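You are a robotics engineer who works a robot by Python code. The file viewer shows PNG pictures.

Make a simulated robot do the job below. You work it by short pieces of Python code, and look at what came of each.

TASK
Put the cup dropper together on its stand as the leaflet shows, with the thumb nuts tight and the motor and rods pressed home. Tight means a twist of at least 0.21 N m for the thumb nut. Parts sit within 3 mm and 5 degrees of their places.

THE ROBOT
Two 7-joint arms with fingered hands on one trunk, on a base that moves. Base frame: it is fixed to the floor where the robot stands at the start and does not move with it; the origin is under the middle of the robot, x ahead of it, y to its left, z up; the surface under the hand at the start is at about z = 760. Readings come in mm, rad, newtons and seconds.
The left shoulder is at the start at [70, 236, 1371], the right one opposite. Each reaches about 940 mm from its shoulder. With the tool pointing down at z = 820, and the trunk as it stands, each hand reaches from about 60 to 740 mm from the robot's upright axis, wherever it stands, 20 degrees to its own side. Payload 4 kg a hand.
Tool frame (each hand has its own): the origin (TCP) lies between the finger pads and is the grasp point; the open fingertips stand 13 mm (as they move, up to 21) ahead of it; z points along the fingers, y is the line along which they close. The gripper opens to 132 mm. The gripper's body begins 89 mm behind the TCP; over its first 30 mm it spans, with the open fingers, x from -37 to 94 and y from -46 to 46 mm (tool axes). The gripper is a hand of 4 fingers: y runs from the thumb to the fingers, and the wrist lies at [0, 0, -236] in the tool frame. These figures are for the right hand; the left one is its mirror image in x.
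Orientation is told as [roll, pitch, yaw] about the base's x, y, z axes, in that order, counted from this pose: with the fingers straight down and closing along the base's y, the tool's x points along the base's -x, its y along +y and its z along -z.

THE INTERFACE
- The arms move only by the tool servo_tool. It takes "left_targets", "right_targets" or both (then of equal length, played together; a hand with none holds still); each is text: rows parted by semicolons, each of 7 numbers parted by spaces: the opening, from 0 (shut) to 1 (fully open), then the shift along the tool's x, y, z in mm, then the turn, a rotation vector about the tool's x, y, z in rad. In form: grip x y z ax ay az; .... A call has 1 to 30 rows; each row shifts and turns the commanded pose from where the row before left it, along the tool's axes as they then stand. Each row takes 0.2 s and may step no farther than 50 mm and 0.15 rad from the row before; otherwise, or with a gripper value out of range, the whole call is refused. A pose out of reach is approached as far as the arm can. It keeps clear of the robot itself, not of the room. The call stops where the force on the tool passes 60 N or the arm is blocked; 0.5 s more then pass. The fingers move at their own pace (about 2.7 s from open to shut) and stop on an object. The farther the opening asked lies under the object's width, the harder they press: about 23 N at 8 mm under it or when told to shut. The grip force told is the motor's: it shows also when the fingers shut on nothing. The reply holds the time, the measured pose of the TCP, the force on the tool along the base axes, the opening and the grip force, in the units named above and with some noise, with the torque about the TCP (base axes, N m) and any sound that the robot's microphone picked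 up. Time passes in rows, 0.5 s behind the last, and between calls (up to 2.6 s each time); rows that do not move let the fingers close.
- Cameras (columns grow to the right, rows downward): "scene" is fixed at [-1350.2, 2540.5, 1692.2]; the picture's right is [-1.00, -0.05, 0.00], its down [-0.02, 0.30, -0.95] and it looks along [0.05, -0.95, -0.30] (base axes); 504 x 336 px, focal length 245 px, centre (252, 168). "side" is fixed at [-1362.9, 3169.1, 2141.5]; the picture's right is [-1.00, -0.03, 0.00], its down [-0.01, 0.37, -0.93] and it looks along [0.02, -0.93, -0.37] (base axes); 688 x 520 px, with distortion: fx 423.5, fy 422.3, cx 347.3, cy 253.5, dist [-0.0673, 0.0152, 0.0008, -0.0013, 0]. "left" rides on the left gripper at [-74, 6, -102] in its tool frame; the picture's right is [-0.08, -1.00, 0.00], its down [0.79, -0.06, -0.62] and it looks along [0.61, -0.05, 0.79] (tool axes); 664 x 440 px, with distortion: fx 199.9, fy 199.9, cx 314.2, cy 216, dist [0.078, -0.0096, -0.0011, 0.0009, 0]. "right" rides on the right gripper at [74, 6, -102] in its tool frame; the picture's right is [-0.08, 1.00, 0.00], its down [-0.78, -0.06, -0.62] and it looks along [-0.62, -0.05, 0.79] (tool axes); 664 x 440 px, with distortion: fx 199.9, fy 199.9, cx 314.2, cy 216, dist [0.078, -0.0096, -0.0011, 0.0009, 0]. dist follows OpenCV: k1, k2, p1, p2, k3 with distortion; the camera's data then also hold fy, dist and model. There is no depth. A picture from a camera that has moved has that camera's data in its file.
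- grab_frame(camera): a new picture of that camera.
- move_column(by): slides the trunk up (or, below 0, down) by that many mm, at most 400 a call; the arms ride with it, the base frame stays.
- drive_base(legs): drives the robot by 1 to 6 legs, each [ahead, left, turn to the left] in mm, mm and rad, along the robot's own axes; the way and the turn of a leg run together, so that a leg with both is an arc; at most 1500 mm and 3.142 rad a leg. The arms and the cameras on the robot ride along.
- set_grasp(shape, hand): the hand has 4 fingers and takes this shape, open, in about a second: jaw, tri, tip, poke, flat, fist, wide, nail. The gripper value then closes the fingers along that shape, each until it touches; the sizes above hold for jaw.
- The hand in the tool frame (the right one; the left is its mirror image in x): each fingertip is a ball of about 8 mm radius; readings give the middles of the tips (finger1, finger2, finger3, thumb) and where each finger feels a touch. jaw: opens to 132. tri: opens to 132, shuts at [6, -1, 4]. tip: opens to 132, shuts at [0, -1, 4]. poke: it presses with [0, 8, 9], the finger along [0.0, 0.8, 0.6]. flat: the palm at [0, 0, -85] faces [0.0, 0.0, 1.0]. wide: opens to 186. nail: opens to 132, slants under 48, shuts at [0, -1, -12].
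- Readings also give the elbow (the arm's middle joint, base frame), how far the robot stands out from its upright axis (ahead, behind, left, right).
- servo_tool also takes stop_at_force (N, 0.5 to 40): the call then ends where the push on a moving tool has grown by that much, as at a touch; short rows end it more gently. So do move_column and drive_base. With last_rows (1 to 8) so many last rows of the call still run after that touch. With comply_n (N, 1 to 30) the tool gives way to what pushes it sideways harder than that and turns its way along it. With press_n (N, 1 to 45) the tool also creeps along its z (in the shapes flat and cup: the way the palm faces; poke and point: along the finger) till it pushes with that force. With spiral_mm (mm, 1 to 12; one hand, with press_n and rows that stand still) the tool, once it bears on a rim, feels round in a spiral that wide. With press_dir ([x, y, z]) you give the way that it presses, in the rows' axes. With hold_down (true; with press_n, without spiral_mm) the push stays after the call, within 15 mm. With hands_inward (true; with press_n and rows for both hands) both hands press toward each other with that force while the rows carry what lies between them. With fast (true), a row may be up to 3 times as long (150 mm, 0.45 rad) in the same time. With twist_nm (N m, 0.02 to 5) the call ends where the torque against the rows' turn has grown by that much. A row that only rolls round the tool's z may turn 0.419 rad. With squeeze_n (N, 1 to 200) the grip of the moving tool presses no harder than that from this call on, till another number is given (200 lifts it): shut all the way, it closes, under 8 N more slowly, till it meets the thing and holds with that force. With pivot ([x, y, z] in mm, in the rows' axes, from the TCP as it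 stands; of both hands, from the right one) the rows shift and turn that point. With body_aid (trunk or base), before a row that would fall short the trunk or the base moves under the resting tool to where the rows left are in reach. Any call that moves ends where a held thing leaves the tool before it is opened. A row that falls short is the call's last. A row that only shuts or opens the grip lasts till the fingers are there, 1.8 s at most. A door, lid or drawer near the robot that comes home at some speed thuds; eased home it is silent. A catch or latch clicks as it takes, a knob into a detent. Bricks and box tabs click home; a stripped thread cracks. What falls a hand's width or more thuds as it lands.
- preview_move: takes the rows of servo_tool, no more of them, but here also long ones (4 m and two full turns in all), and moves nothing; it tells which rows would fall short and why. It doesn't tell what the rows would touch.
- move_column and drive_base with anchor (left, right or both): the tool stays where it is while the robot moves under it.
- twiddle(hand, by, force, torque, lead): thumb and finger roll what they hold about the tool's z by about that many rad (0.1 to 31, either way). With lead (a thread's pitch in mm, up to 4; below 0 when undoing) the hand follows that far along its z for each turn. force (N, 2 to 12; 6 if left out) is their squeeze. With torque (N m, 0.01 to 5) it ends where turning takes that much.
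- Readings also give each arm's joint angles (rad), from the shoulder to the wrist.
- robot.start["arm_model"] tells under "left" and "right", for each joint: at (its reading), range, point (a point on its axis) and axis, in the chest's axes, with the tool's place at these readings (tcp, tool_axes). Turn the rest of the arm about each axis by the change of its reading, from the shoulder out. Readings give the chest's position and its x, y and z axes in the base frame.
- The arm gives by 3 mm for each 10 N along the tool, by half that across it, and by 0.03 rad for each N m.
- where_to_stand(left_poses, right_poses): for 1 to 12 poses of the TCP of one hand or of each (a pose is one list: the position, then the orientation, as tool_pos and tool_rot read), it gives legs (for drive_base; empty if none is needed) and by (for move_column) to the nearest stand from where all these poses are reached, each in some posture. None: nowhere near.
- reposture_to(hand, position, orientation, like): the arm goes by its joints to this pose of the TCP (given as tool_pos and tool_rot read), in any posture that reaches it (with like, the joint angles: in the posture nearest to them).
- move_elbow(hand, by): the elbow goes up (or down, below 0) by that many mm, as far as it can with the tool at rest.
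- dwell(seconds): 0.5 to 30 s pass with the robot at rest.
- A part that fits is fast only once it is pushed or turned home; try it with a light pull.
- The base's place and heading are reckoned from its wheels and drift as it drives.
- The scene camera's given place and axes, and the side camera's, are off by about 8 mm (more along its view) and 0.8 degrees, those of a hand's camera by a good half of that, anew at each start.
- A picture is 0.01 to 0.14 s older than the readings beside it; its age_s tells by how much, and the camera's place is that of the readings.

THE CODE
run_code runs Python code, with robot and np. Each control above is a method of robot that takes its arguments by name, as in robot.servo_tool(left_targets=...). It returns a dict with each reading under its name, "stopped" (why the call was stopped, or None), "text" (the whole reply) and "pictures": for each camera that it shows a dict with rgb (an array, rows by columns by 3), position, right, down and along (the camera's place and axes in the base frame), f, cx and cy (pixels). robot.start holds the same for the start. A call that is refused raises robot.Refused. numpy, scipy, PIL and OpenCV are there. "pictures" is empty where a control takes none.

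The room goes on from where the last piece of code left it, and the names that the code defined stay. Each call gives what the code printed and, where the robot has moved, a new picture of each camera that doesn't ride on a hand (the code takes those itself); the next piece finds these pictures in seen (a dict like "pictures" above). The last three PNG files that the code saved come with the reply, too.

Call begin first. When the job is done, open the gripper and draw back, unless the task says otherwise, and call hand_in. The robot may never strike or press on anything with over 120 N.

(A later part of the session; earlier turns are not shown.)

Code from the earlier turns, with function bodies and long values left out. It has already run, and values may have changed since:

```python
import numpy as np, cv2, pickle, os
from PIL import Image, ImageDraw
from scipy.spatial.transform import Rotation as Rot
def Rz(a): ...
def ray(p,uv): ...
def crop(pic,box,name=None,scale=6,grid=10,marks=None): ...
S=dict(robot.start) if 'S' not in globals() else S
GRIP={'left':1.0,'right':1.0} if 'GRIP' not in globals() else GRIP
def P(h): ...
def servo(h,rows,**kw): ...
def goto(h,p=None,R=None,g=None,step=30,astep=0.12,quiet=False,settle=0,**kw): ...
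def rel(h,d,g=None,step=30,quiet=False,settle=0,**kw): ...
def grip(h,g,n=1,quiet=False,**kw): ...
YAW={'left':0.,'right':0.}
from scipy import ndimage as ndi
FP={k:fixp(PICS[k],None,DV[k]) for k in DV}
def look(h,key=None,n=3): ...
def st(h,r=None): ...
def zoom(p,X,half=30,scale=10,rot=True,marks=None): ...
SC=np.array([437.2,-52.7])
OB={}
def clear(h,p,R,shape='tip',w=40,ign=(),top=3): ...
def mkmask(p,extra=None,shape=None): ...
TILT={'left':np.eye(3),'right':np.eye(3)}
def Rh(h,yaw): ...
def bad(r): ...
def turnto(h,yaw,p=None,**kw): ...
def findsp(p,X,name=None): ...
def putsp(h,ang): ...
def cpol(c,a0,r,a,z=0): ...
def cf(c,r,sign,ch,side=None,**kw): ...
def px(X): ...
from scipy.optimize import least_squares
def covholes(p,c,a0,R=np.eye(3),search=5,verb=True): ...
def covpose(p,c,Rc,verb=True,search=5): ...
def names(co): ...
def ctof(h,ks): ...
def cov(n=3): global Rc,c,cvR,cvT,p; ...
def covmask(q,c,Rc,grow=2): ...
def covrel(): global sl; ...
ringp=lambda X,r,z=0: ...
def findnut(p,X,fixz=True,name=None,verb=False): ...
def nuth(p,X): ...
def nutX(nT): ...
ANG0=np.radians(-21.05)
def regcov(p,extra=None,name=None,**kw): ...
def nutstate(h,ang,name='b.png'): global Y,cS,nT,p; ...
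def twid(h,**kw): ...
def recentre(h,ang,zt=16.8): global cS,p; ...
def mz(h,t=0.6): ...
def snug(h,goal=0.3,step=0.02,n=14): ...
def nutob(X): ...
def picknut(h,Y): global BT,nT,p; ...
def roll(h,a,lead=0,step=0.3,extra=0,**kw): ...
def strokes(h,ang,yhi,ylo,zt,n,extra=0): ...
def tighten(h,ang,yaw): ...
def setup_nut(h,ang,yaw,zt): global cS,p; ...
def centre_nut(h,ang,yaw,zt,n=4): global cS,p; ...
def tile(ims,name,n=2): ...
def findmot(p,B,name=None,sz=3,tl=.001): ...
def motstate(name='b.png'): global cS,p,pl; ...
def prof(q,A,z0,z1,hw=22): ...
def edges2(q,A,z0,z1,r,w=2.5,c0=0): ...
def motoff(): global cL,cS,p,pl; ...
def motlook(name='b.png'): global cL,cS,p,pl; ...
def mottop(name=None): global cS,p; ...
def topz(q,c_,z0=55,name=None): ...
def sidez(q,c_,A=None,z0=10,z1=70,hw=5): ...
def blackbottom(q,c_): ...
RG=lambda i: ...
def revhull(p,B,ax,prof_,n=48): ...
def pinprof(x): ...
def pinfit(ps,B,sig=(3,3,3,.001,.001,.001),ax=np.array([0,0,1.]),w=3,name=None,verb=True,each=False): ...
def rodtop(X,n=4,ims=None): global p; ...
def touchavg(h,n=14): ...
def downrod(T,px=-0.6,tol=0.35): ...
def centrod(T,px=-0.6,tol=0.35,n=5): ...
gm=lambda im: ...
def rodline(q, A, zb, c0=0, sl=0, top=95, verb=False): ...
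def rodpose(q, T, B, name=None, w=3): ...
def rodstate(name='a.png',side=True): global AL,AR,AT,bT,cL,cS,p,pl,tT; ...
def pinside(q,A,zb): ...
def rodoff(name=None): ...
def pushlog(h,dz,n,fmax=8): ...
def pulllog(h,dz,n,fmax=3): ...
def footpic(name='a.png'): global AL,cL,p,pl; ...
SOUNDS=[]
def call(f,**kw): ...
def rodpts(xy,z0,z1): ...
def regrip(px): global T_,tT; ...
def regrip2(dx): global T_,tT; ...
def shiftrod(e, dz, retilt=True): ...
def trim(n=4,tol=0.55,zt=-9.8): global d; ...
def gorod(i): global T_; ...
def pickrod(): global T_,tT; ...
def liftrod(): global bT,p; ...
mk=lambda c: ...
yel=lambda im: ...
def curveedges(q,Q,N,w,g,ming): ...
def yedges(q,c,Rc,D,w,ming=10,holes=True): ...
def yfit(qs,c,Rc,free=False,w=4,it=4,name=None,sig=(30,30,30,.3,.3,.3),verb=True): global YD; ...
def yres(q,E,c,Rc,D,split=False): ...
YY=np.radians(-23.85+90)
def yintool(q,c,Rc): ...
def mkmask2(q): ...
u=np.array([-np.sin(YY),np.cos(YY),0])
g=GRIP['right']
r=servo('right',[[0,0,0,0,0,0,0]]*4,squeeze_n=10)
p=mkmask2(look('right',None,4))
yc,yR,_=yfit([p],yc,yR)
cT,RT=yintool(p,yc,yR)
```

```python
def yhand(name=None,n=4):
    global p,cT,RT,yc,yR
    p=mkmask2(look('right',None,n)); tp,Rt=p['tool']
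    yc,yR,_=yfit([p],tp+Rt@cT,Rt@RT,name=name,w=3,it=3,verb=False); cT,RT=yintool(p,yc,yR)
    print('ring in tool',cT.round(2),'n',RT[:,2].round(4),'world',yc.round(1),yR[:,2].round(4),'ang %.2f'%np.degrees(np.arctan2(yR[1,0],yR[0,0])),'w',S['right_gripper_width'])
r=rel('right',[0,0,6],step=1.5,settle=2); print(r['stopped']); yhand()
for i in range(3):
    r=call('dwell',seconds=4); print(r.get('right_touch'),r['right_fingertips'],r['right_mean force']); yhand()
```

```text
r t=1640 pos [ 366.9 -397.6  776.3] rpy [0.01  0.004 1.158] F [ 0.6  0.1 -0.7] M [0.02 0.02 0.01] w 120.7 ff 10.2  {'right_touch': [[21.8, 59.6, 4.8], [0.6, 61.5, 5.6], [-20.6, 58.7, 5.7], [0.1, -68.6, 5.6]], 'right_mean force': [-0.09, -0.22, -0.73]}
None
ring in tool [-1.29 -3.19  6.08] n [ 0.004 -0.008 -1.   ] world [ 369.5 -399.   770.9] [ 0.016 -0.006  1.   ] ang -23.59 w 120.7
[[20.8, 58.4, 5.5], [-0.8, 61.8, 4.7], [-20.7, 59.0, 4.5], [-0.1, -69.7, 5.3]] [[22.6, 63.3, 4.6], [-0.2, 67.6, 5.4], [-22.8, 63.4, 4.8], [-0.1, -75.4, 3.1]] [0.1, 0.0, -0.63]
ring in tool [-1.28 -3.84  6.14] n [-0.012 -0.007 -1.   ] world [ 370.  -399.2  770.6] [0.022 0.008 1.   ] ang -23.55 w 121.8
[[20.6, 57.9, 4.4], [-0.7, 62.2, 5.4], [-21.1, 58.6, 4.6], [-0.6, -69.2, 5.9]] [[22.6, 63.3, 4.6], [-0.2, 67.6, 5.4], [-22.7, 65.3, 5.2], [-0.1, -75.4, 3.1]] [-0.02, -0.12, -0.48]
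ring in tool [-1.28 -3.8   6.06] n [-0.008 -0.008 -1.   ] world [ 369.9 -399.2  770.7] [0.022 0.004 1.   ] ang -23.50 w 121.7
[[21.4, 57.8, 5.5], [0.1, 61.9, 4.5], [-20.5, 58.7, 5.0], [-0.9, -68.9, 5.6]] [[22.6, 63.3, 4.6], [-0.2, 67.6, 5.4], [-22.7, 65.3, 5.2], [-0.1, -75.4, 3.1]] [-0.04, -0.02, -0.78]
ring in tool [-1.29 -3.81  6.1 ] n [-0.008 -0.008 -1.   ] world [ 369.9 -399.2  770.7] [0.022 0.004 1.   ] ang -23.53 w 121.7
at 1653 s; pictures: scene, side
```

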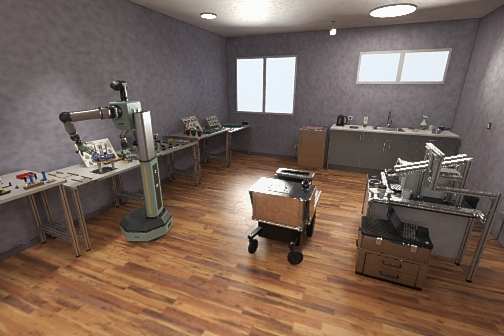

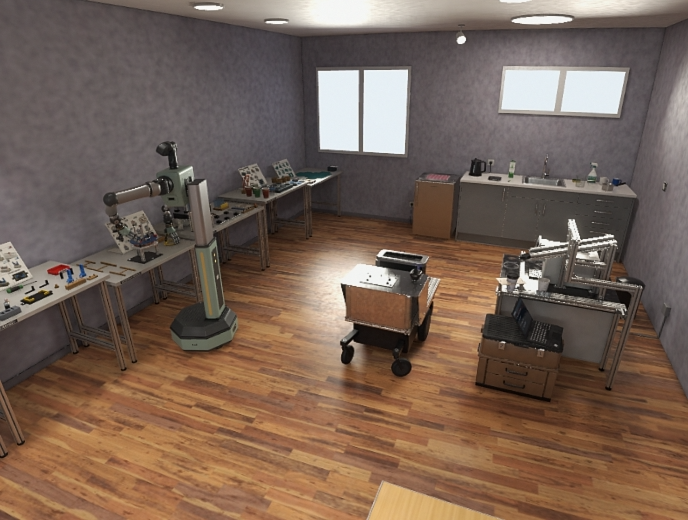

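```python
r=rel('right',[0,0,-9],step=1.2,stop_at_force=1.5,settle=1); print(r['stopped'])
grip('right',137/186,3); print(S['right_fingertips'])
g=GRIP['right']; servo('right',[[g,0,-1.5,-1,-0.008,0,0],[g,0,0,0,0,0,0]])
r=rel('right',[0,0,-8],step=1.0,stop_at_force=2.5,settle=1); print(r['stopped'],r['right_fingertips']); yhand()
```

```text
r t=1654 pos [ 366.2 -399.6  772.8] rpy [0.006 0.003 1.161] F [-0.9 -0.3  1. ] M [-0.01 -0.08  0.03] w 120.8 ff 10.5 | STOP: stopped in row 7 (right hand): the force on the tool changed by as much as was asked; the commanded pose now l {'right_touch': [[20.1, 57.7, 4.9], [-0.4, 62.2, 5.6], [-21.1, 59.0, 4.6], [-0.7, -69.1, 5.4]]}
stopped in row 7 (right hand): the force on the tool changed by as much as was asked; the commanded pose now lies on the row's line, as far along as the tool got
r t=1656 pos [ 366.1 -399.8  772.5] rpy [0.011 0.003 1.157] F [-0.5  0.4 -0.4] M [-0.03  0.04 -0.02] w 136.4 ff 0.0  {'right_mean force': [0.01, 0.03, 0.1]}
[[22.5, 77.3, 4.3], [0.6, 77.2, 4.6], [-22.6, 77.3, 4.5], [0.2, -77.9, 2.8]]
r t=1658 pos [ 367.5 -398.8  771.2] rpy [0.007 0.004 1.158] F [-0.1  0.3  1.2] M [ 0.   -0.03 -0.01] w 136.4 ff 0.1 | STOP: stopped in row 5 (right hand): the force on the tool changed by as much as was asked; the commanded pose now l {'right_touch': [None, None, None, [0.1, -78.8, 11.5]]}
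stopped in row 5 (right hand): the force on the tool changed by as much as was asked; the commanded pose now lies on the row's line, as far along as the tool got [[22.5, 77.3, 4.3], [0.6, 77.2, 4.6], [-22.6, 77.3, 4.5], [0.2, -77.9, 2.8]]
ring in tool [-0.73 -2.08  5.19] n [ 0.006  0.008 -1.   ] world [ 369.5 -398.8  766.4] [-0.002 -0.002  1.   ] ang -23.43 w 136.4
at 1658 s; pictures: scene, side
```

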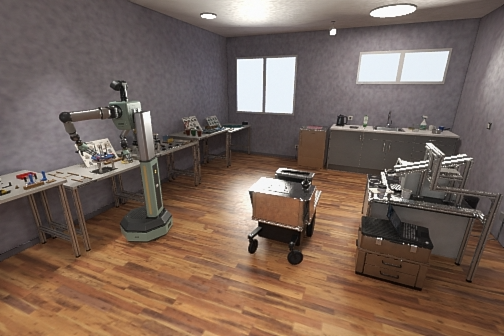

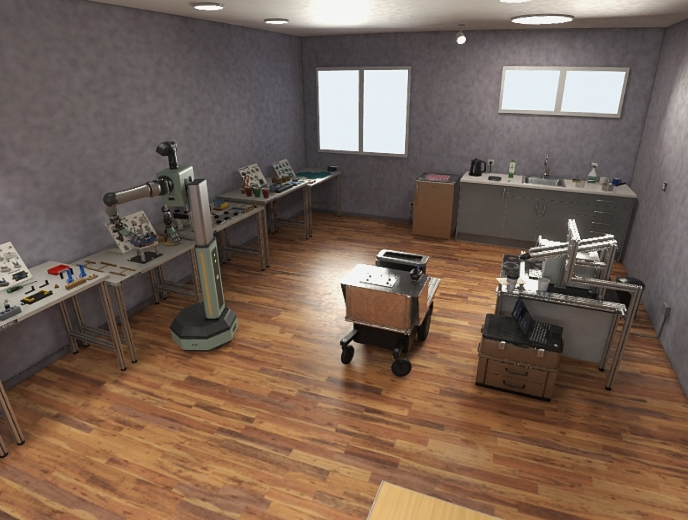

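```python
g=GRIP['right']; r=servo('right',[[g,0,0,0,0,0,0]]*3,press_n=5); st('right')
r=servo('right',[[0,0,0,0,0,0,0]]*4,squeeze_n=10,press_n=5); GRIP['right']=0; st('right'); print(r['right_fingertips']); yhand()
r=rel('right',[0,0,10],step=1.5,settle=2); print(r['stopped'],r['right_fingertips']); yhand()
```

```text
r t=1659 pos [ 368.4 -398.3  771.3] rpy [0.009 0.004 1.158] F [-0.2 -0.2  2.2] M [ 0.   -0.06 -0.01] w 135.9 ff 0.0  {'right_touch': [None, None, [-22.0, 76.4, 10.3], [-0.1, -79.3, 10.0]], 'right_mean force': [-0.06, -0.44, 2.96]}
r t=1661 pos [ 367.4 -398.4  770.4] rpy [0.017 0.003 1.16 ] F [-1.6  1.5  5.2] M [0.07 0.14 0.  ] w 120.3 ff 1.5  {'right_touch': [[20.4, 65.9, 11.7], [-0.1, 65.7, 11.0], [-23.5, 64.6, 10.9], [0.3, -75.2, 6.6]], 'right_mean force': [-1.28, 0.53, 6.21]}
[[23.0, 64.1, 3.8], [0.2, 68.2, 5.5], [-23.5, 63.3, 4.1], [0.1, -78.7, 2.1]]
ring in tool [-0.53 -5.41  4.91] n [ 0.007  0.015 -1.   ] world [ 370.9 -400.8  766.6] [ 0.002 -0.003  1.   ] ang -23.54 w 120.3
r t=1663 pos [ 368.9 -398.2  778.7] rpy [0.017 0.003 1.16 ] F [-0.6 -0.4 -0.1] M [-0.01  0.    0.  ] w 121.1 ff 10.1  {'right_touch': [[21.4, 56.8, 5.8], [-0.1, 60.6, 7.1], [-22.8, 57.0, 6.0], [-0.1, -70.9, 5.4]], 'right_mean force': [-0.02, 0.28, -0.17]}
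None [[23.3, 63.0, 5.3], [-0.3, 67.4, 6.3], [-23.0, 63.7, 4.9], [0.3, -76.6, 2.7]]
ring in tool [-0.54 -5.22  6.23] n [ 0.     0.011 -1.   ] world [ 373.3 -401.1  771.9] [0.009 0.002 1.   ] ang -23.34 w 121.1
at 1663 s; pictures: scene, side
```

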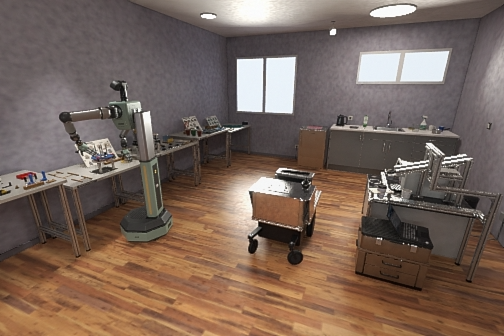

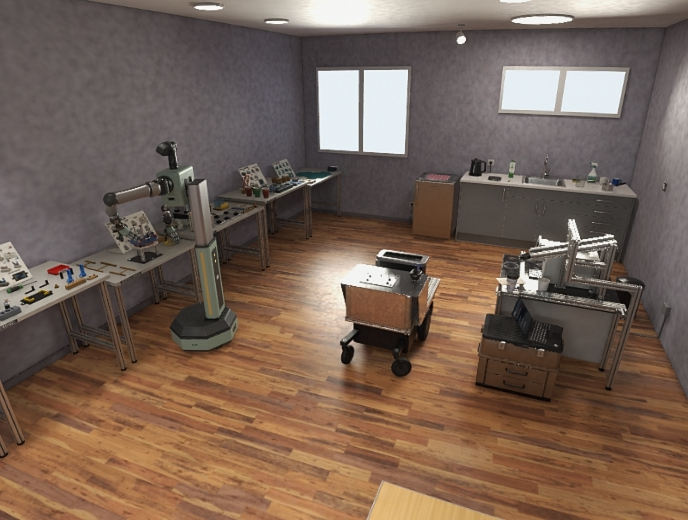

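```python
for k in range(3):
    for dv in ([0,18,0],[0,-18,0],[0,0,12],[0,0,-12],[-14,0,0],[14,0,0]):
        r=rel('right',dv,step=18,settle=1,quiet=True)
        if r['stopped']: print(r['stopped'])
    yhand(); print(r.get('right_touch'),r['right_fingertips'])
```

```text
ring in tool [-0.53 -5.58  6.24] n [-0.003  0.008 -1.   ] world [ 373.1 -400.6  773. ] [0.015 0.002 1.   ] ang -23.39 w 120.5
[[20.6, 56.0, 6.1], [0.2, 59.7, 5.8], [-21.1, 57.1, 6.0], [0.6, -71.3, 4.5]] [[21.8, 62.2, 4.6], [-0.5, 66.5, 5.1], [-23.4, 62.1, 4.7], [0.3, -76.6, 2.7]]
ring in tool [-0.53 -5.88  6.65] n [-0.002  0.01  -1.   ] world [ 372.9 -400.9  771.5] [0.012 0.002 1.   ] ang -23.41 w 121.6
[[20.6, 56.3, 5.8], [0.8, 59.8, 6.2], [-21.0, 56.4, 5.6], [0.3, -71.6, 6.3]] [[21.8, 62.2, 4.6], [0.7, 66.0, 6.4], [-23.4, 62.1, 4.7], [-0.2, -77.5, 3.4]]
ring in tool [-0.54 -6.    6.8 ] n [ 0.006  0.009 -1.   ] world [ 372.6 -400.4  770.9] [ 0.01  -0.006  1.   ] ang -23.37 w 121.6
[[20.4, 56.1, 6.5], [0.3, 59.7, 5.8], [-20.9, 55.4, 6.1], [-1.0, -70.8, 5.3]] [[21.8, 62.2, 4.6], [0.7, 66.0, 6.4], [-23.4, 62.1, 4.7], [-0.2, -77.5, 3.4]]
at 1675 s; pictures: scene, side
```

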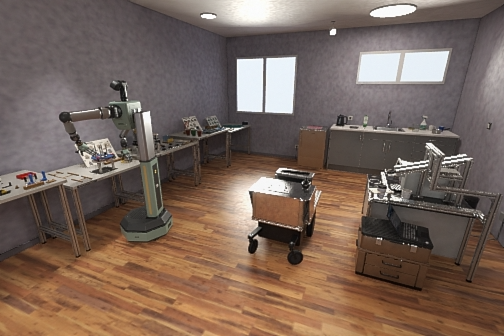

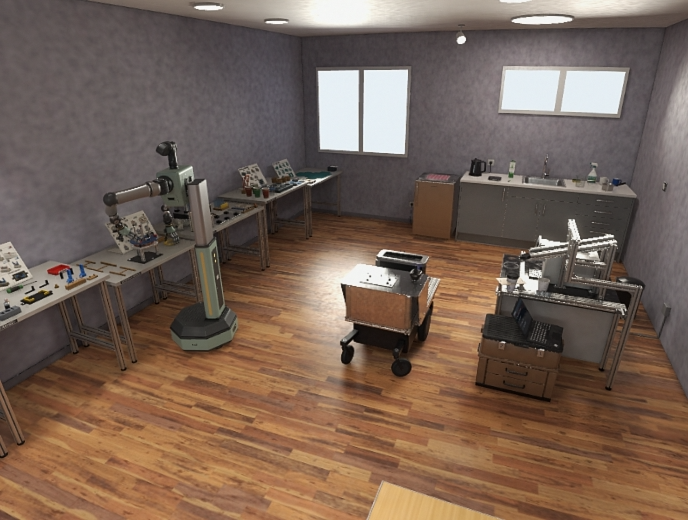

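```python
def yaim(cw,ang=None):
    # tool pose that puts the ring's top centre at cw, level, with the stand's angle
    Rw=Rz(np.radians(-20.2 if ang is None else ang)); Rt=Rw@RT.T; return np.array(cw)-Rt@cT,Rt
print(ANG0)
r=rel('right',[0,0,60],step=8,quiet=True); yhand()
tp1,R1=yaim([380,-330,1098]); r=goto('right',[P('right')[0],P('right')[1],1000],R1,step=12,quiet=True); print(r['stopped'])
r=goto('right',tp1,R1,step=12,settle=1); yhand()
tp1,R1=yaim([SC[0],SC[1],1098]); r=goto('right',tp1,R1,step=12,settle=3); yhand(); YAW['right']=S['right_tool_rot'][2]
pl=look('left',None,5)
Image.fromarray(gm(crop(p,[100,0,540,330],scale=2.4,grid=0))[::-1,::-1]).save('a.png')
Image.fromarray(gm(zoom(pl,np.array([SC[0],SC[1],1060]),75,7))).save('b.png')
```

```text
-0.3526841021923658
ring in tool [-0.5  -6.12  7.05] n [ 0.016  0.009 -1.   ] world [ 373.9 -401.4  832.5] [ 0.002 -0.011  1.   ] ang -23.46 w 121.5
r t=1681 pos [ 367.1 -400.1 1001.4] rpy [0.01  0.016 1.211] F [0.7 0.4 0.2] M [ 0.    0.01 -0.03] w 102.1 ff 0.1 | STOP: stopped in row 14 (right hand): the held thing left the tool; the commanded pose is now the measured one 
stopped in row 14 (right hand): the held thing left the tool; the commanded pose is now the measured one
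r t=1684 pos [ 373.3 -327.1 1105. ] rpy [0.008 0.016 1.211] F [ 0.1 -0.3  0.6] M [0.03 0.01 0.01] w 20.2 ff 0.0  
Traceback (most recent call last):
  File "code248", line 4, in yhand
    yc,yR,_=yfit([p],tp+Rt@cT,Rt@RT,name=name,w=3,it=3,verb=False); cT,RT=yintool(p,yc,yR)
            ~~~~^^^^^^^^^^^^^^^^^^^^^^^^^^^^^^^^^^^^^^^^^^^^^^^^^^
  File "code239", line 42, in yfit
    s=least_squares(f,np.r_[x,D] if free else x,loss='cauchy'); x=s.x[:6]; D=s.x[6:] if free else D
  File "code239", line 41, in f
    return np.r_[np.concatenate([yres(q,E,c_,R_,D_) for q,E in zip(qs,Es)])/0.15,y[:6]/sig,(y[6:]-YD)/2 if free else []]
                                 ~~~~^^^^^^^^^^^^^^
  File "code240", line 8, in yres
    return o_ if split else np.concatenate(o_)
                            ~~~~~~~~~~~~~~^^^^
ValueError: need at least one array to concatenate
at 1684 s; pictures: scene, side
```

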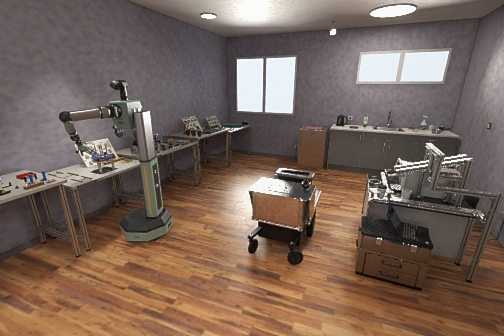

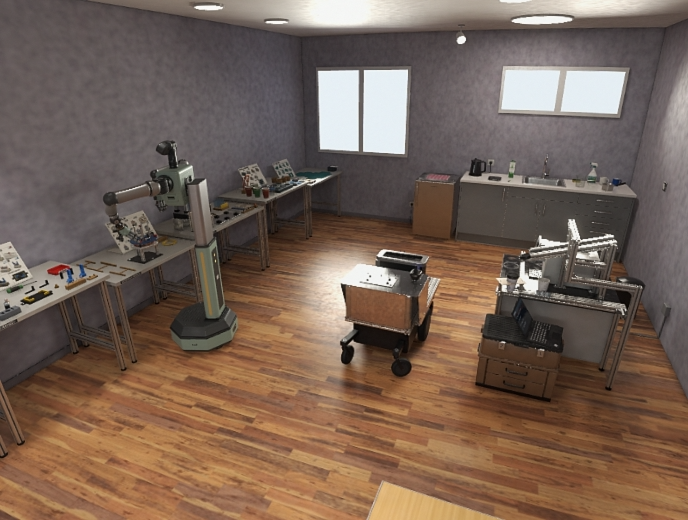

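```python
print(SOUNDS)
grip('right',1.0,3)
p=look('right','lost',4); pl=look('left',None,4)
Image.fromarray(cv2.resize(gm(p['rgb'].astype(np.uint8)),None,fx=1.8,fy=1.8,interpolation=cv2.INTER_CUBIC)[::-1,::-1]).save('a.png')
im=seen['side']['rgb']; Image.fromarray(cv2.resize(im[180:400,80:300].astype(np.uint8),None,fx=4,fy=4,interpolation=cv2.INTER_CUBIC)).save('b.png')
```

```text
[(1450.6, 'snap'), (1511.1, 'snap'), (1581.7, 'snap')]
r t=1688 pos [ 373.2 -327.2 1104.9] rpy [0.008 0.016 1.211] F [ 0.7 -0.9  0.1] M [0.04 0.01 0.04] w 185.1 ff 0.1  {'right_mean force': [-0.02, 0.09, -0.17]}
at 1688 s; pictures: scene, side, a.png, b.png
```

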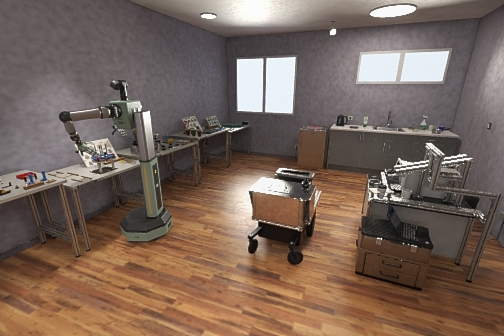

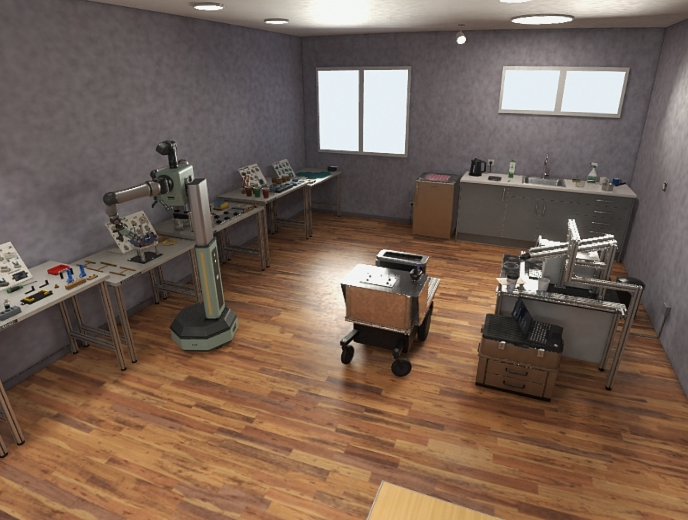

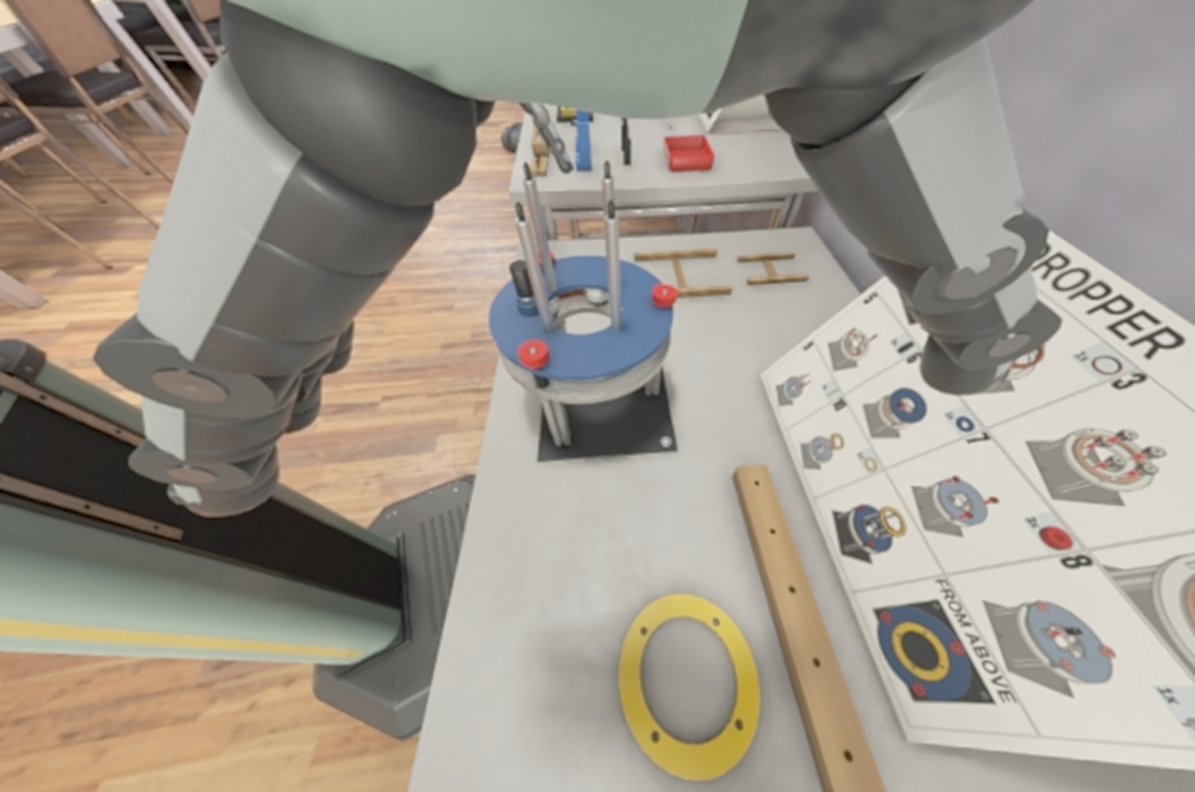

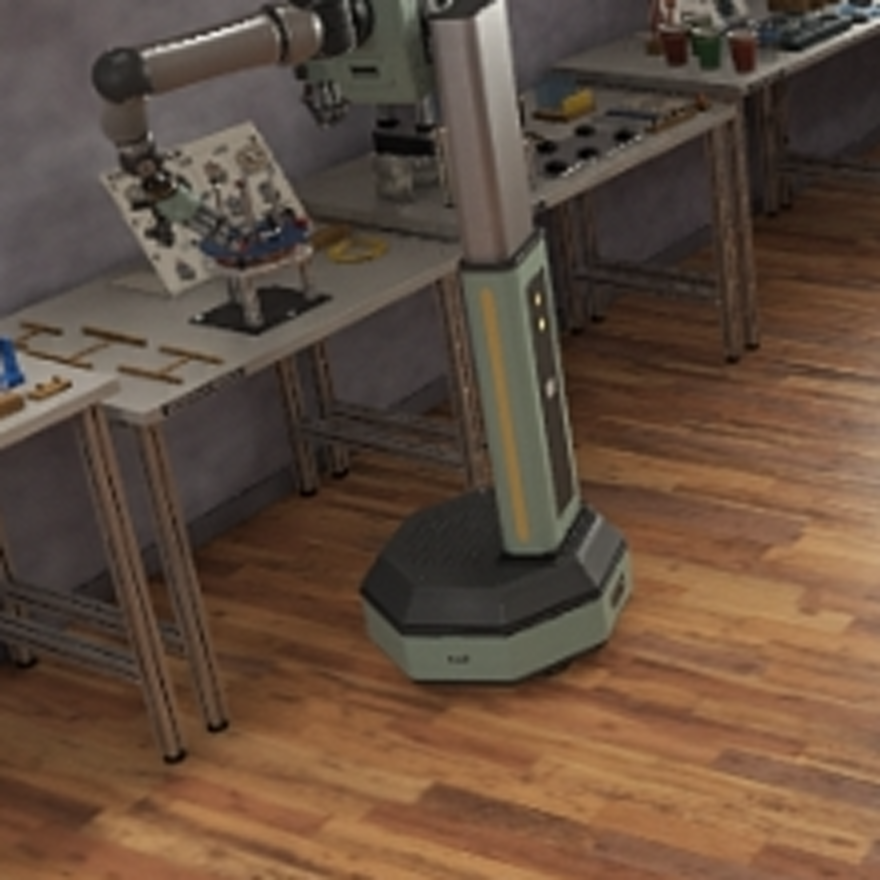

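```python
q=FP['lost']; g=yel(q['rgb'].astype(np.float32)); m=(g>70)&(q['rgb'][...,1]>150); lab,n=ndi.label(m); k=np.argmax(ndi.sum(m,lab,range(1,n+1)))+1
vv,uu=np.nonzero(lab==k); dd=ray(q,np.c_[uu,vv].astype(float)); Q=q['position']+dd*((765.5-q['position'][2])/dd[:,2])[:,None]
s=least_squares(lambda x:np.hypot(Q[:,0]-x[0],Q[:,1]-x[1])-56,Q[:,:2].mean(0)); print(s.x,len(Q)); RC=np.r_[s.x,765.5]
UU=np.array([np.cos(ANG0),np.sin(ANG0),0]); VV=np.array([-UU[1],UU[0],0])
for k in ('rack','leaflet','tableR'):
    pts=OB[k]; print(k,'u',(pts@UU).min().round(),(pts@UU).max().round(),'v',(pts@VV).min().round(),(pts@VV).max().round(),'z',pts[:,2].min().round(),pts[:,2].max().round())
print('ring u,v',RC@UU,RC@VV)
grip('right',146/186,3,quiet=True); TILT['right']=np.eye(3); YAW['right']=1.211
turnto('right',ANG0,[RC[0],RC[1],1000]); goto('right',[RC[0],RC[1],850],Rh('right',ANG0),settle=3)
p=mkmask2(look('right','yel4',5)); Image.fromarray(gm(crop(p,[100,0,540,330],scale=2.4,grid=20))).save('a.png')
```

```text
[ -43.268 -138.418] 1042
rack u 611.0 649.0 v -337.0 -46.0 z 785.0 785.0
leaflet u 697.0 877.0 v -305.0 121.0 z 768.0 1036.0
tableR u 269.0 870.0 v -604.0 -404.0 z 830.0 830.0
ring u,v 7.207788346827976 -144.84391866450693
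r t=1691 pos [ 309.3 -298.8 1088.8] rpy [0.006 0.011 0.975] F [-0.1  0.   0.3] M [ 0.    0.   -0.02] w 145.4 ff 0.1  {'right hand out of reach, approached as far as the arm can': 'row 3 (row 3: joint 4, 5 at its end (1 is at the shoulder); short by 17.0 mm and 0.052 rad)'}
r t=1691 pos [ 309.3 -298.8 1088.8] rpy [0.006 0.011 0.975] F [-0.1  0.   0.3] M [ 0.    0.   -0.02] w 145.4 ff 0.1  {'right hand out of reach, approached as far as the arm can': 'row 3 (row 3: joint 4, 5 at its end (1 is at the shoulder); short by 17.0 mm and 0.052 rad)'}
Traceback (most recent call last):
  File "code254", line 9, in <module>
    turnto('right',ANG0,[RC[0],RC[1],1000]); goto('right',[RC[0],RC[1],850],Rh('right',ANG0),settle=3)
    ~~~~~~^^^^^^^^^^^^^^^^^^^^^^^^^^^^^^^^^
  File "code66", line 15, in turnto
    YAW[h]+=(S[h+'_tool_rot'][2]-YAW[h]+np.pi)%(2*np.pi)-np.pi; st(h); raise RuntimeError('turnto fell short')
                                                                       ^^^^^^^^^^^^^^^^^^^^^^^^^^^^^^^^^^^^^^^
RuntimeError: turnto fell short
at 1691 s; pictures: scene, side
```

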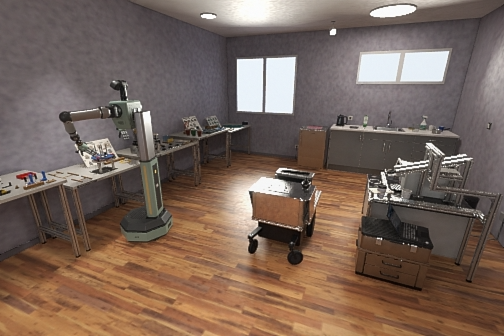

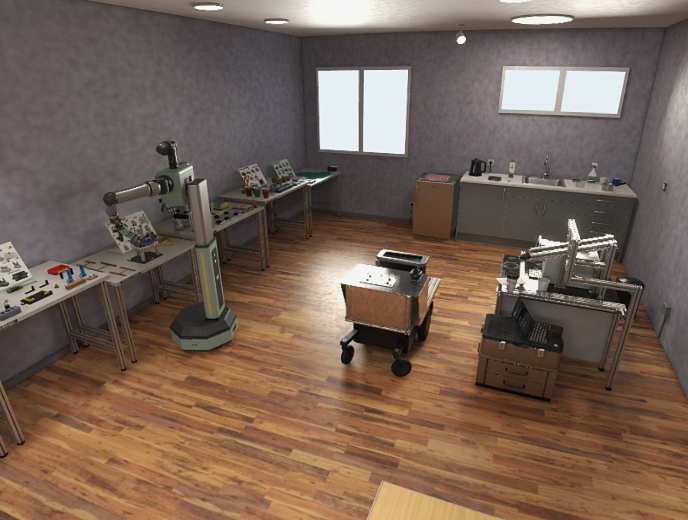

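```python
m=(g>60)&(q['rgb'][...,1]>120); vv,uu=np.nonzero(m); dd=ray(q,np.c_[uu,vv].astype(float)); Q=q['position']+dd*((765.5-q['position'][2])/dd[:,2])[:,None]
k=(np.hypot(Q[:,0]-390,Q[:,1]+400)<130)&(Q@UU<600); Q=Q[k]
s=least_squares(lambda x:np.hypot(Q[:,0]-x[0],Q[:,1]-x[1])-56,Q[:,:2].mean(0),loss='cauchy',f_scale=5); print(s.x,len(Q),np.median(np.abs(s.fun))); RC=np.r_[s.x,765.5]
print('ring u,v',RC@UU,RC@VV); assert np.hypot(RC[0]-390,RC[1]+400)<60
goto('right',[373,-340,1080],Rh('right',1.0),step=15,settle=1); YAW['right']=1.0
c_=clear('right',[RC[0],RC[1],850],Rh('right',ANG0),'jaw',146); print(c_); assert c_[0][0]>30
turnto('right',ANG0,[RC[0],RC[1],1000]); goto('right',[RC[0],RC[1],850],Rh('right',ANG0),settle=3)
p=mkmask2(look('right','yel4',5)); Image.fromarray(gm(crop(p,[100,0,540,330],scale=2.4,grid=0))[::-1,::-1]).save('a.png')
```

```text
[ 394.643 -410.021] 2135 4.6072687302405555
ring u,v 511.98099226439564 -248.46750676431617
r t=1692 pos [ 372.8 -340.  1079. ] rpy [0.    0.    1.002] F [ 0.8 -0.1  0.3] M [-0.02 -0.01 -0.02] w 145.4 ff 0.0  
[(64.5, 'tableR'), (72.1, 'yellow'), (87.9, 'rack')]
r t=1695 pos [ 395.  -410.  1001.5] rpy [ 0.     0.002 -0.36 ] F [ 0.4 -0.3  0. ] M [ 0.03 -0.01 -0.01] w 145.4 ff 0.1  
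r t=1697 pos [ 395.6 -409.3  848.3] rpy [ 0.    -0.004 -0.348] F [-0.5  0.5  0.2] M [ 0.01 -0.01  0.01] w 145.4 ff 0.0  {'right_mean force': [0.12, -0.08, -0.46]}
at 1697 s; pictures: scene, side, a.png
```

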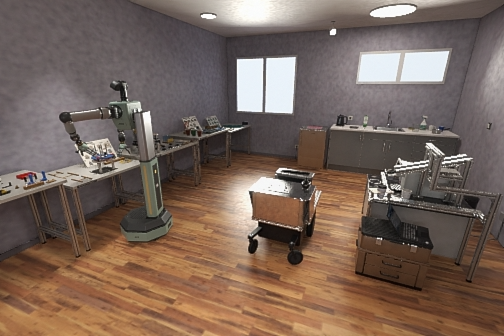

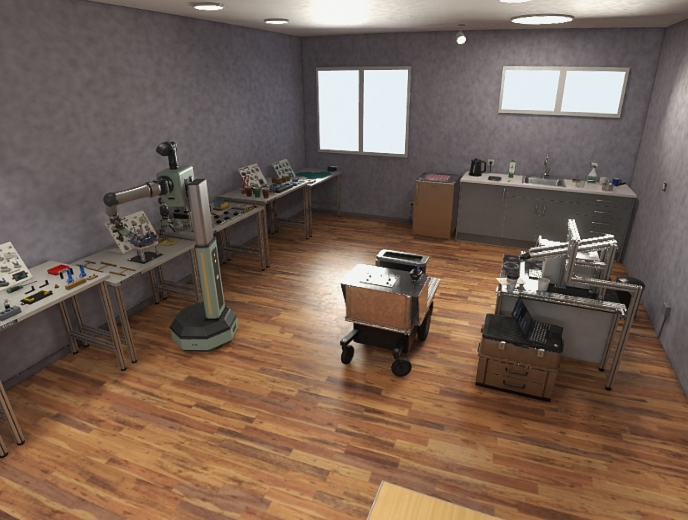

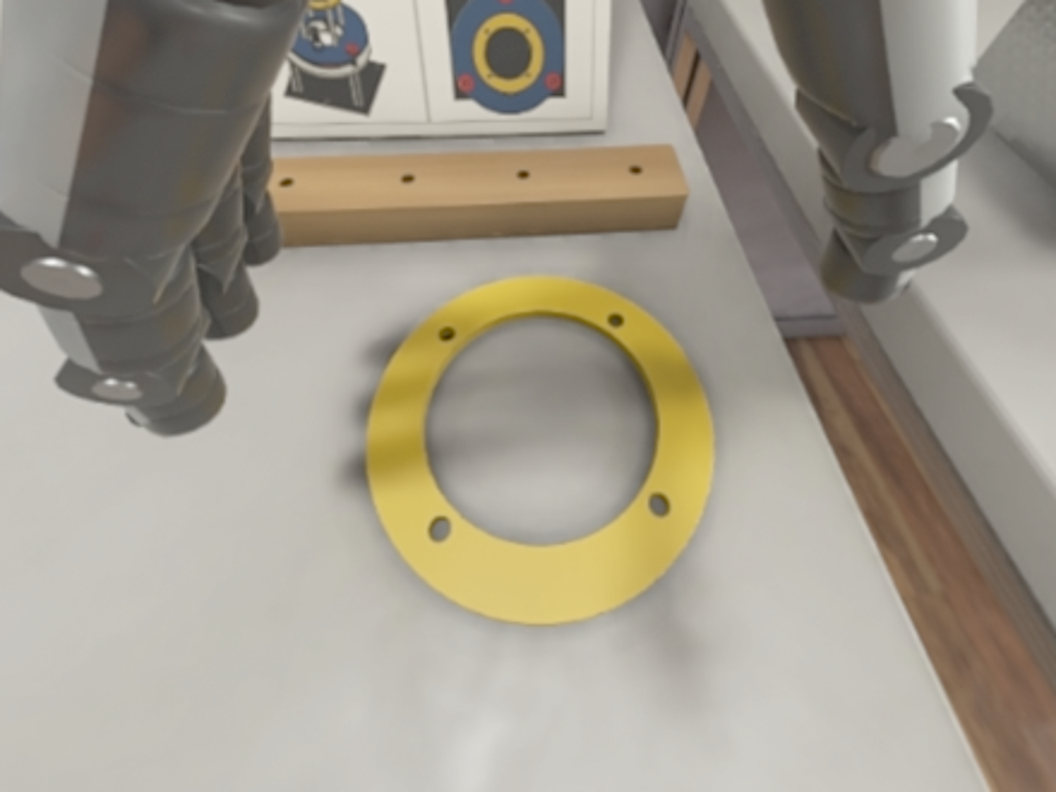

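```python
yc,yR,_=yfit([p],RC,Rz(ANG0),w=5); print(yc@UU,yc@VV)
def px(x,y,z):
    d=ray(p,np.array([[540-x/2.4-.5,330-y/2.4-.5]]))[0]; Q=p['position']+d*(z-p['position'][2])/d[2]; return np.round([Q@UU,Q@VV],1)
print('bottom edge',px(290,246,759.5),px(678,227,759.5))
for z in (783,786,789): print(z,'top edge',px(290,212,z),px(688,194,z),'holes',px(287,183,z),px(635,170,z))
print('leaflet',px(604,131,760),'table edge',px(790,345,759.5),px(990,790,759.5))
```

```text
ring [ 396.21 -408.98  765.65] normal [-0.001 -0.001  1.   ] ang -18.23 D [65.92 46.    5.4   3.55] n [200, 150, 24, 24, 24, 24] med 0.04
513.0937133860672 -246.9468288024316
bottom edge [ 611.1 -125.1] [ 612.4 -327.3]
783 top edge [ 611.4 -134.4] [ 612.7 -326.9] holes [ 632. -128.] [ 632.5 -304. ]
786 top edge [ 608.2 -136.3] [ 609.5 -325.4] holes [ 628.5 -130.1] [ 629.  -302.9]
789 top edge [ 605.1 -138.3] [ 606.4 -323.8] holes [ 625.  -132.2] [ 625.5 -301.8]
leaflet [ 698.3 -299.7] table edge [ 538.8 -358.7] [ 410.1 -356.6]
at 1697 s; pictures: none, as the robot has not moved
```

```python
def ok(r):
    if r['stopped'] or bad(r): raise RuntimeError('stopped: %s'%r['stopped'])
    return r
grip('right',139/186,3,quiet=True)
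Rg=Rh('right',ANG0)@Rot.from_rotvec([-0.008,0,0]).as_matrix()
ok(goto('right',yc+1.0*VV+[0,0,786-yc[2]],Rg,step=10,settle=3,quiet=True))
p=mkmask2(look('right',None,4)); yc,yR,_=yfit([p],yc,yR); cT,RT=yintool(p,yc,yR); print(cT)
tp,Rt=p['tool']; d=Rt@(cT-np.array([-1,-1,cT[2]])); assert np.abs(d).max()<5
ok(rel('right',[d[0],d[1],-6],step=2.5,stop_at_force=2,settle=2,quiet=True))
r=rel('right',[0,0,-14],step=1.2,stop_at_force=2,settle=1); print(r['right_fingertips']); yhand()
```

```text
ring [ 395.52 -409.25  765.47] normal [-0.001 -0.001  1.   ] ang -18.28 D [65.92 46.    5.4   3.55] n [200, 135, 24, 24, 24, 24] med 0.06
[-0.573  0.973 20.063]
r t=1704 pos [ 395.5 -407.3  770.6] rpy [ 0.009  0.002 -0.347] F [0.2 1.1 1.6] M [-0.05  0.03  0.04] w 136.4 ff 0.1 | STOP: stopped in row 10 (right hand): the force on the tool changed by as much as was asked; the commanded pose now  {'right_touch': [None, None, None, [0.5, -78.9, 10.3]]}
[[22.1, 78.2, 3.2], [0.2, 77.7, 4.6], [-23.4, 77.5, 3.4], [0.2, -79.1, 1.4]]
ring in tool [-0.93 -1.51  7.35] n [-0.058  0.016 -0.998] world [ 396.8 -409.6  762.5] [ 0.058 -0.013  0.998] ang -18.43 w 136.4
at 1704 s; pictures: scene, side
```

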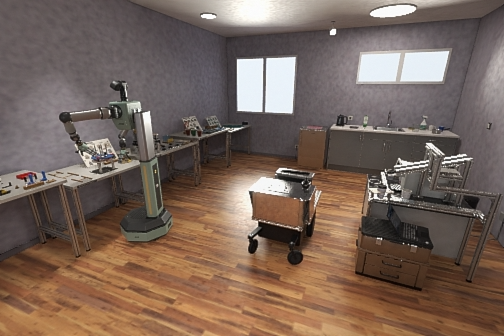

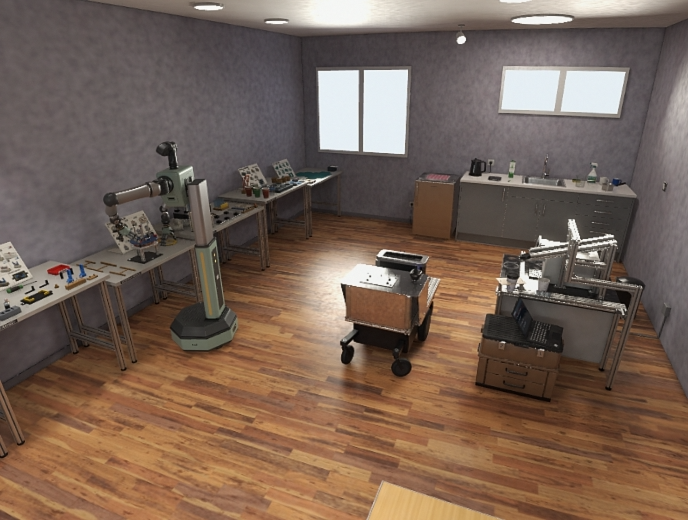

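```python
yc,yR,_=yfit([p],[395.5,-409.2,765.5],Rz(np.radians(-18.3))); cT,RT=yintool(p,yc,yR); print(cT)
r=servo('right',[[0,0,0,0,0,0,0]]*4,squeeze_n=8,press_n=3); GRIP['right']=0; st('right'); yhand()
r=ok(rel('right',[0,0,6],step=1.2,settle=1)); print(r['right_fingertips']); yhand()
```

```text
ring [ 396.88 -409.5   765.27] normal [-0.003 -0.     1.   ] ang -18.26 D [65.92 46.    5.4   3.55] n [194, 116, 24, 24, 24, 24] med 0.08
[-0.948 -1.4    4.568]
r t=1706 pos [ 396.  -407.   773.3] rpy [ 0.011  0.002 -0.35 ] F [-0.3 -0.1  5. ] M [-0.04  0.06 -0.01] w 122.0 ff 7.6  {'right_touch': [[22.7, 64.5, 8.3], [0.1, 66.1, 7.9], [-21.8, 60.9, 5.3], [0.1, -69.9, 5.4]], 'right_mean force': [-0.19, 0.44, 4.23]}
ring in tool [-0.14 -2.41  5.14] n [ 0.005  0.003 -1.   ] world [ 396.2 -408.4  766.6] [-0.007 -0.006  1.   ] ang -18.36 w 122.0
r t=1707 pos [ 396.4 -407.4  776.7] rpy [ 0.011  0.001 -0.348] F [ 0.   0.4 -0.3] M [ 0.01  0.01 -0.03] w 121.6 ff 7.8  {'right_touch': [[21.0, 60.5, 5.8], [0.4, 62.7, 5.1], [-21.9, 60.3, 5.0], [-0.7, -69.4, 4.8]]}
[[23.2, 66.1, 4.5], [0.1, 70.4, 5.1], [-23.7, 66.5, 5.3], [-0.3, -73.5, 2.6]]
ring in tool [-0.15 -2.27  5.7 ] n [ 0.006 -0.006 -1.   ] world [ 395.8 -410.3  770.4] [-0.01  -0.013  1.   ] ang -18.33 w 121.6
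at 1707 s; pictures: scene, side
```

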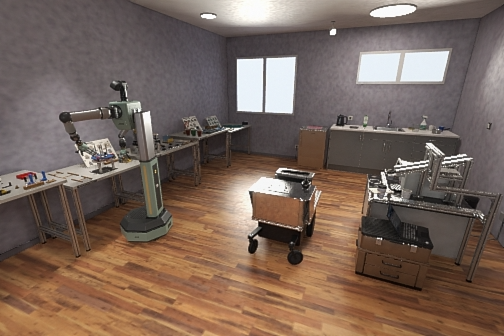

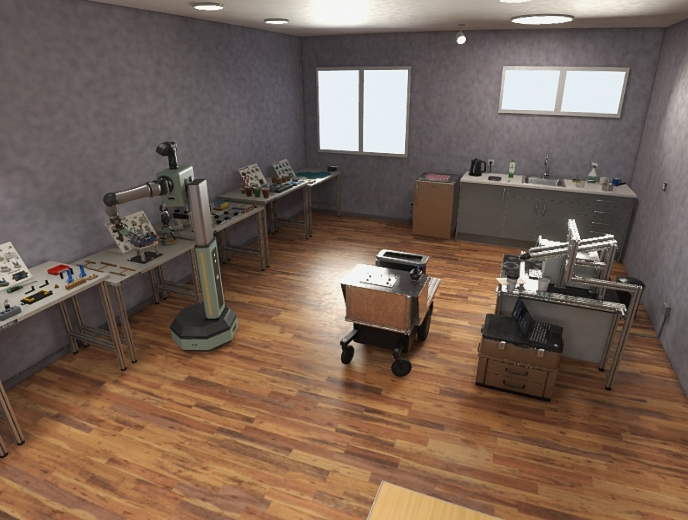

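```python
def yaim2(cw,Rw):
    Rt=Rw@RT.T; return np.array(cw)-Rt@cT,Rt
def lean(uN,zN,th,v=-245):
    Rw=Rot.from_rotvec(-th*VV).as_matrix()@Rz(ANG0)
    return (uN+66*np.cos(th)-6*np.sin(th))*UU+v*VV+np.array([0,0,zN+66*np.sin(th)+6*np.cos(th)]),Rw
th=np.radians(12.1); uN=yc@UU-66
t1,R1=yaim2(*lean(uN,766,th)); t2,R2=yaim2(*lean(497.5,766,th)); print(P('right'),t1,t2)
c_=clear('right',t2-[0,0,10],R2,'jaw',146,ign=('yellow',)); print(c_); assert c_[0][0]>8
ok(goto('right',t1,R1,step=2.5,astep=0.025,quiet=True)); yhand(n=2)
t2,R2=yaim2(*lean(497.5,766,th)); ok(goto('right',t2,R2,step=4,astep=0.02,quiet=True,stop_at_force=3)); yhand(n=2)
r=rel('right',[0,0,-12],step=1.2,stop_at_force=1.2,settle=1); yhand('a.png'); print(yc@UU,yc@VV)
```

```text
[ 396.385 -408.161  776.164] [ 393.992 -403.629  791.252] [ 441.269 -421.03   791.252]
[(16.7, 'rack'), (75.9, 'tableR'), (103.1, 'leaflet')]
ring in tool [-0.14 -2.31  5.65] n [ 0.008 -0.007 -1.   ] world [ 393.8 -405.4  785.7] [-0.195  0.071  0.978] ang -20.73 w 121.6
ring in tool [-0.15 -2.99  5.58] n [-0.003 -0.004 -1.   ] world [ 442.3 -424.8  786.2] [-0.185  0.076  0.98 ] ang -20.19 w 121.2
r t=1714 pos [ 443.1 -419.7  786.4] rpy [-0.003 -0.205 -0.379] F [-1.3 -0.3 -0.4] M [ 0.02 -0.06  0.01] w 120.6 ff 7.8 | STOP: stopped in row 7 (right hand): the force on the tool changed by as much as was asked; the commanded pose now l {'right_touch': [[21.8, 58.6, 4.9], [0.0, 62.7, 4.6], [-22.1, 58.9, 5.1], [0.3, -67.7, 4.7]]}
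ring in tool [-0.12 -2.92  5.27] n [ 0.031 -0.008 -1.   ] world [ 443.4 -425.2  781.8] [-0.22   0.083  0.972] ang -20.06 w 120.6
562.9760411579012 -245.8586037615582
at 1714 s; pictures: scene, side, a.png
```

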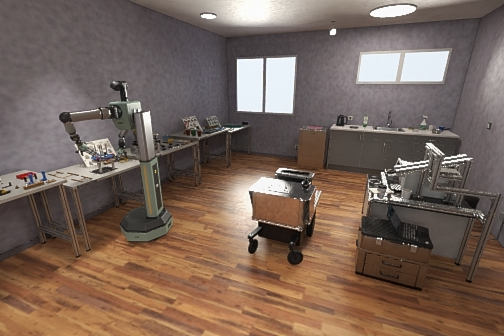

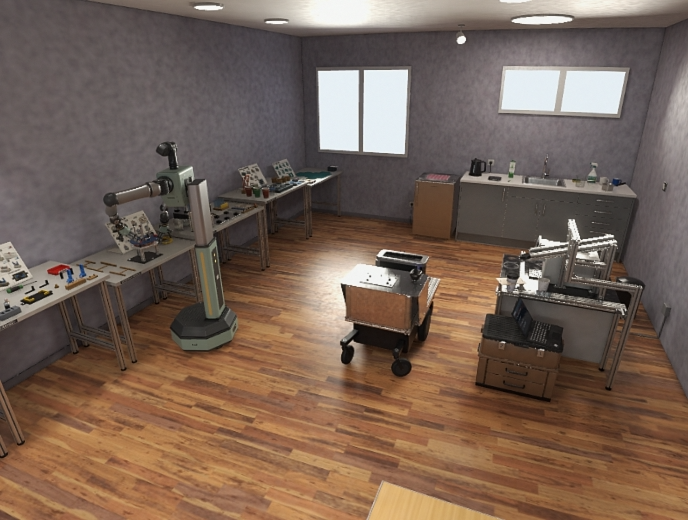

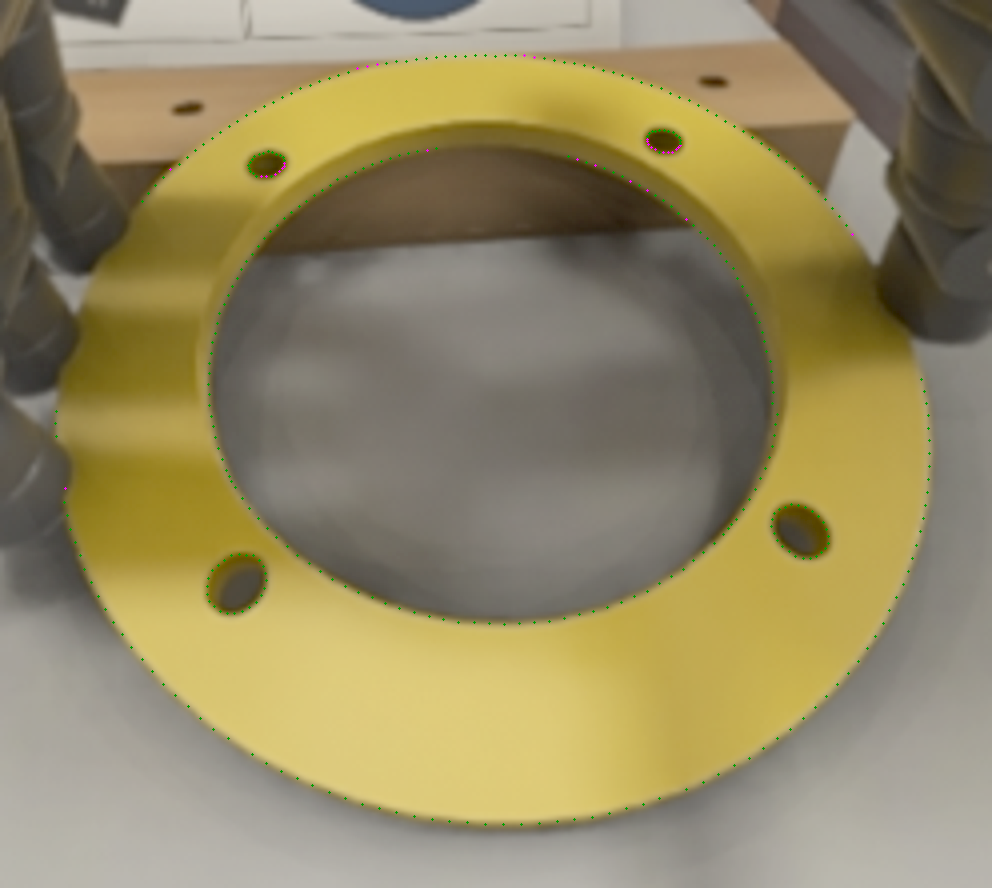

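```python
grip('right',141/186,3); yhand()
Rdes=np.diag([-1.,1,-1])
def toolfor(c,Rw,cdes,tx=-0.012):
    n=Rw[:,2]; y=VV-n*(VV@n); y/=np.linalg.norm(y); z=-n; Rt=np.c_[np.cross(y,z),y,z]@Rot.from_rotvec([tx,0,0]).as_matrix()
    return c-Rt@np.array(cdes),Rt
t1,R1=toolfor(yc,yR,[-0.6,-1.3,0.5]); print(t1-P('right')); assert np.abs(t1-P('right')).max()<10
r=goto('right',t1,R1,step=1.5,astep=0.01,stop_at_force=2,settle=2)
p=mkmask2(look('right',None,4)); yc,yR,_=yfit([p],yc,yR,name='a.png'); cT,RT=yintool(p,yc,yR); print(cT,RT[:,2])
```

```text
r t=1716 pos [ 442.8 -419.3  786.5] rpy [-0.004 -0.204 -0.378] F [0.4 0.  0.6] M [-0.01 -0.03  0.03] w 141.7 ff 0.1  {'right_mean force': [-0.06, -0.24, -0.16]}
ring in tool [-0.58 -3.74  5.49] n [ 0.031 -0.013 -0.999] world [ 442.9 -424.4  780. ] [-0.219  0.078  0.973] ang -20.23 w 141.7
[-0.059 -2.655 -4.879]
r t=1718 pos [ 442.1 -424.4  779.8] rpy [ 0.011 -0.237 -0.351] F [0.  0.1 0.5] M [-0.01  0.    0.03] w 141.8 ff 0.0  {'right_mean force': [-0.21, -0.08, -0.01]}
ring [ 442.61 -424.64  780.37] normal [-0.218  0.08   0.973] ang -20.07 D [65.92 46.    5.4   3.55] n [188, 139, 24, 24, 24, 24] med 0.12
[-0.591 -0.207 -0.322] [-0.001  0.01  -1.   ]
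at 1718 s; pictures: scene, side, a.png
```

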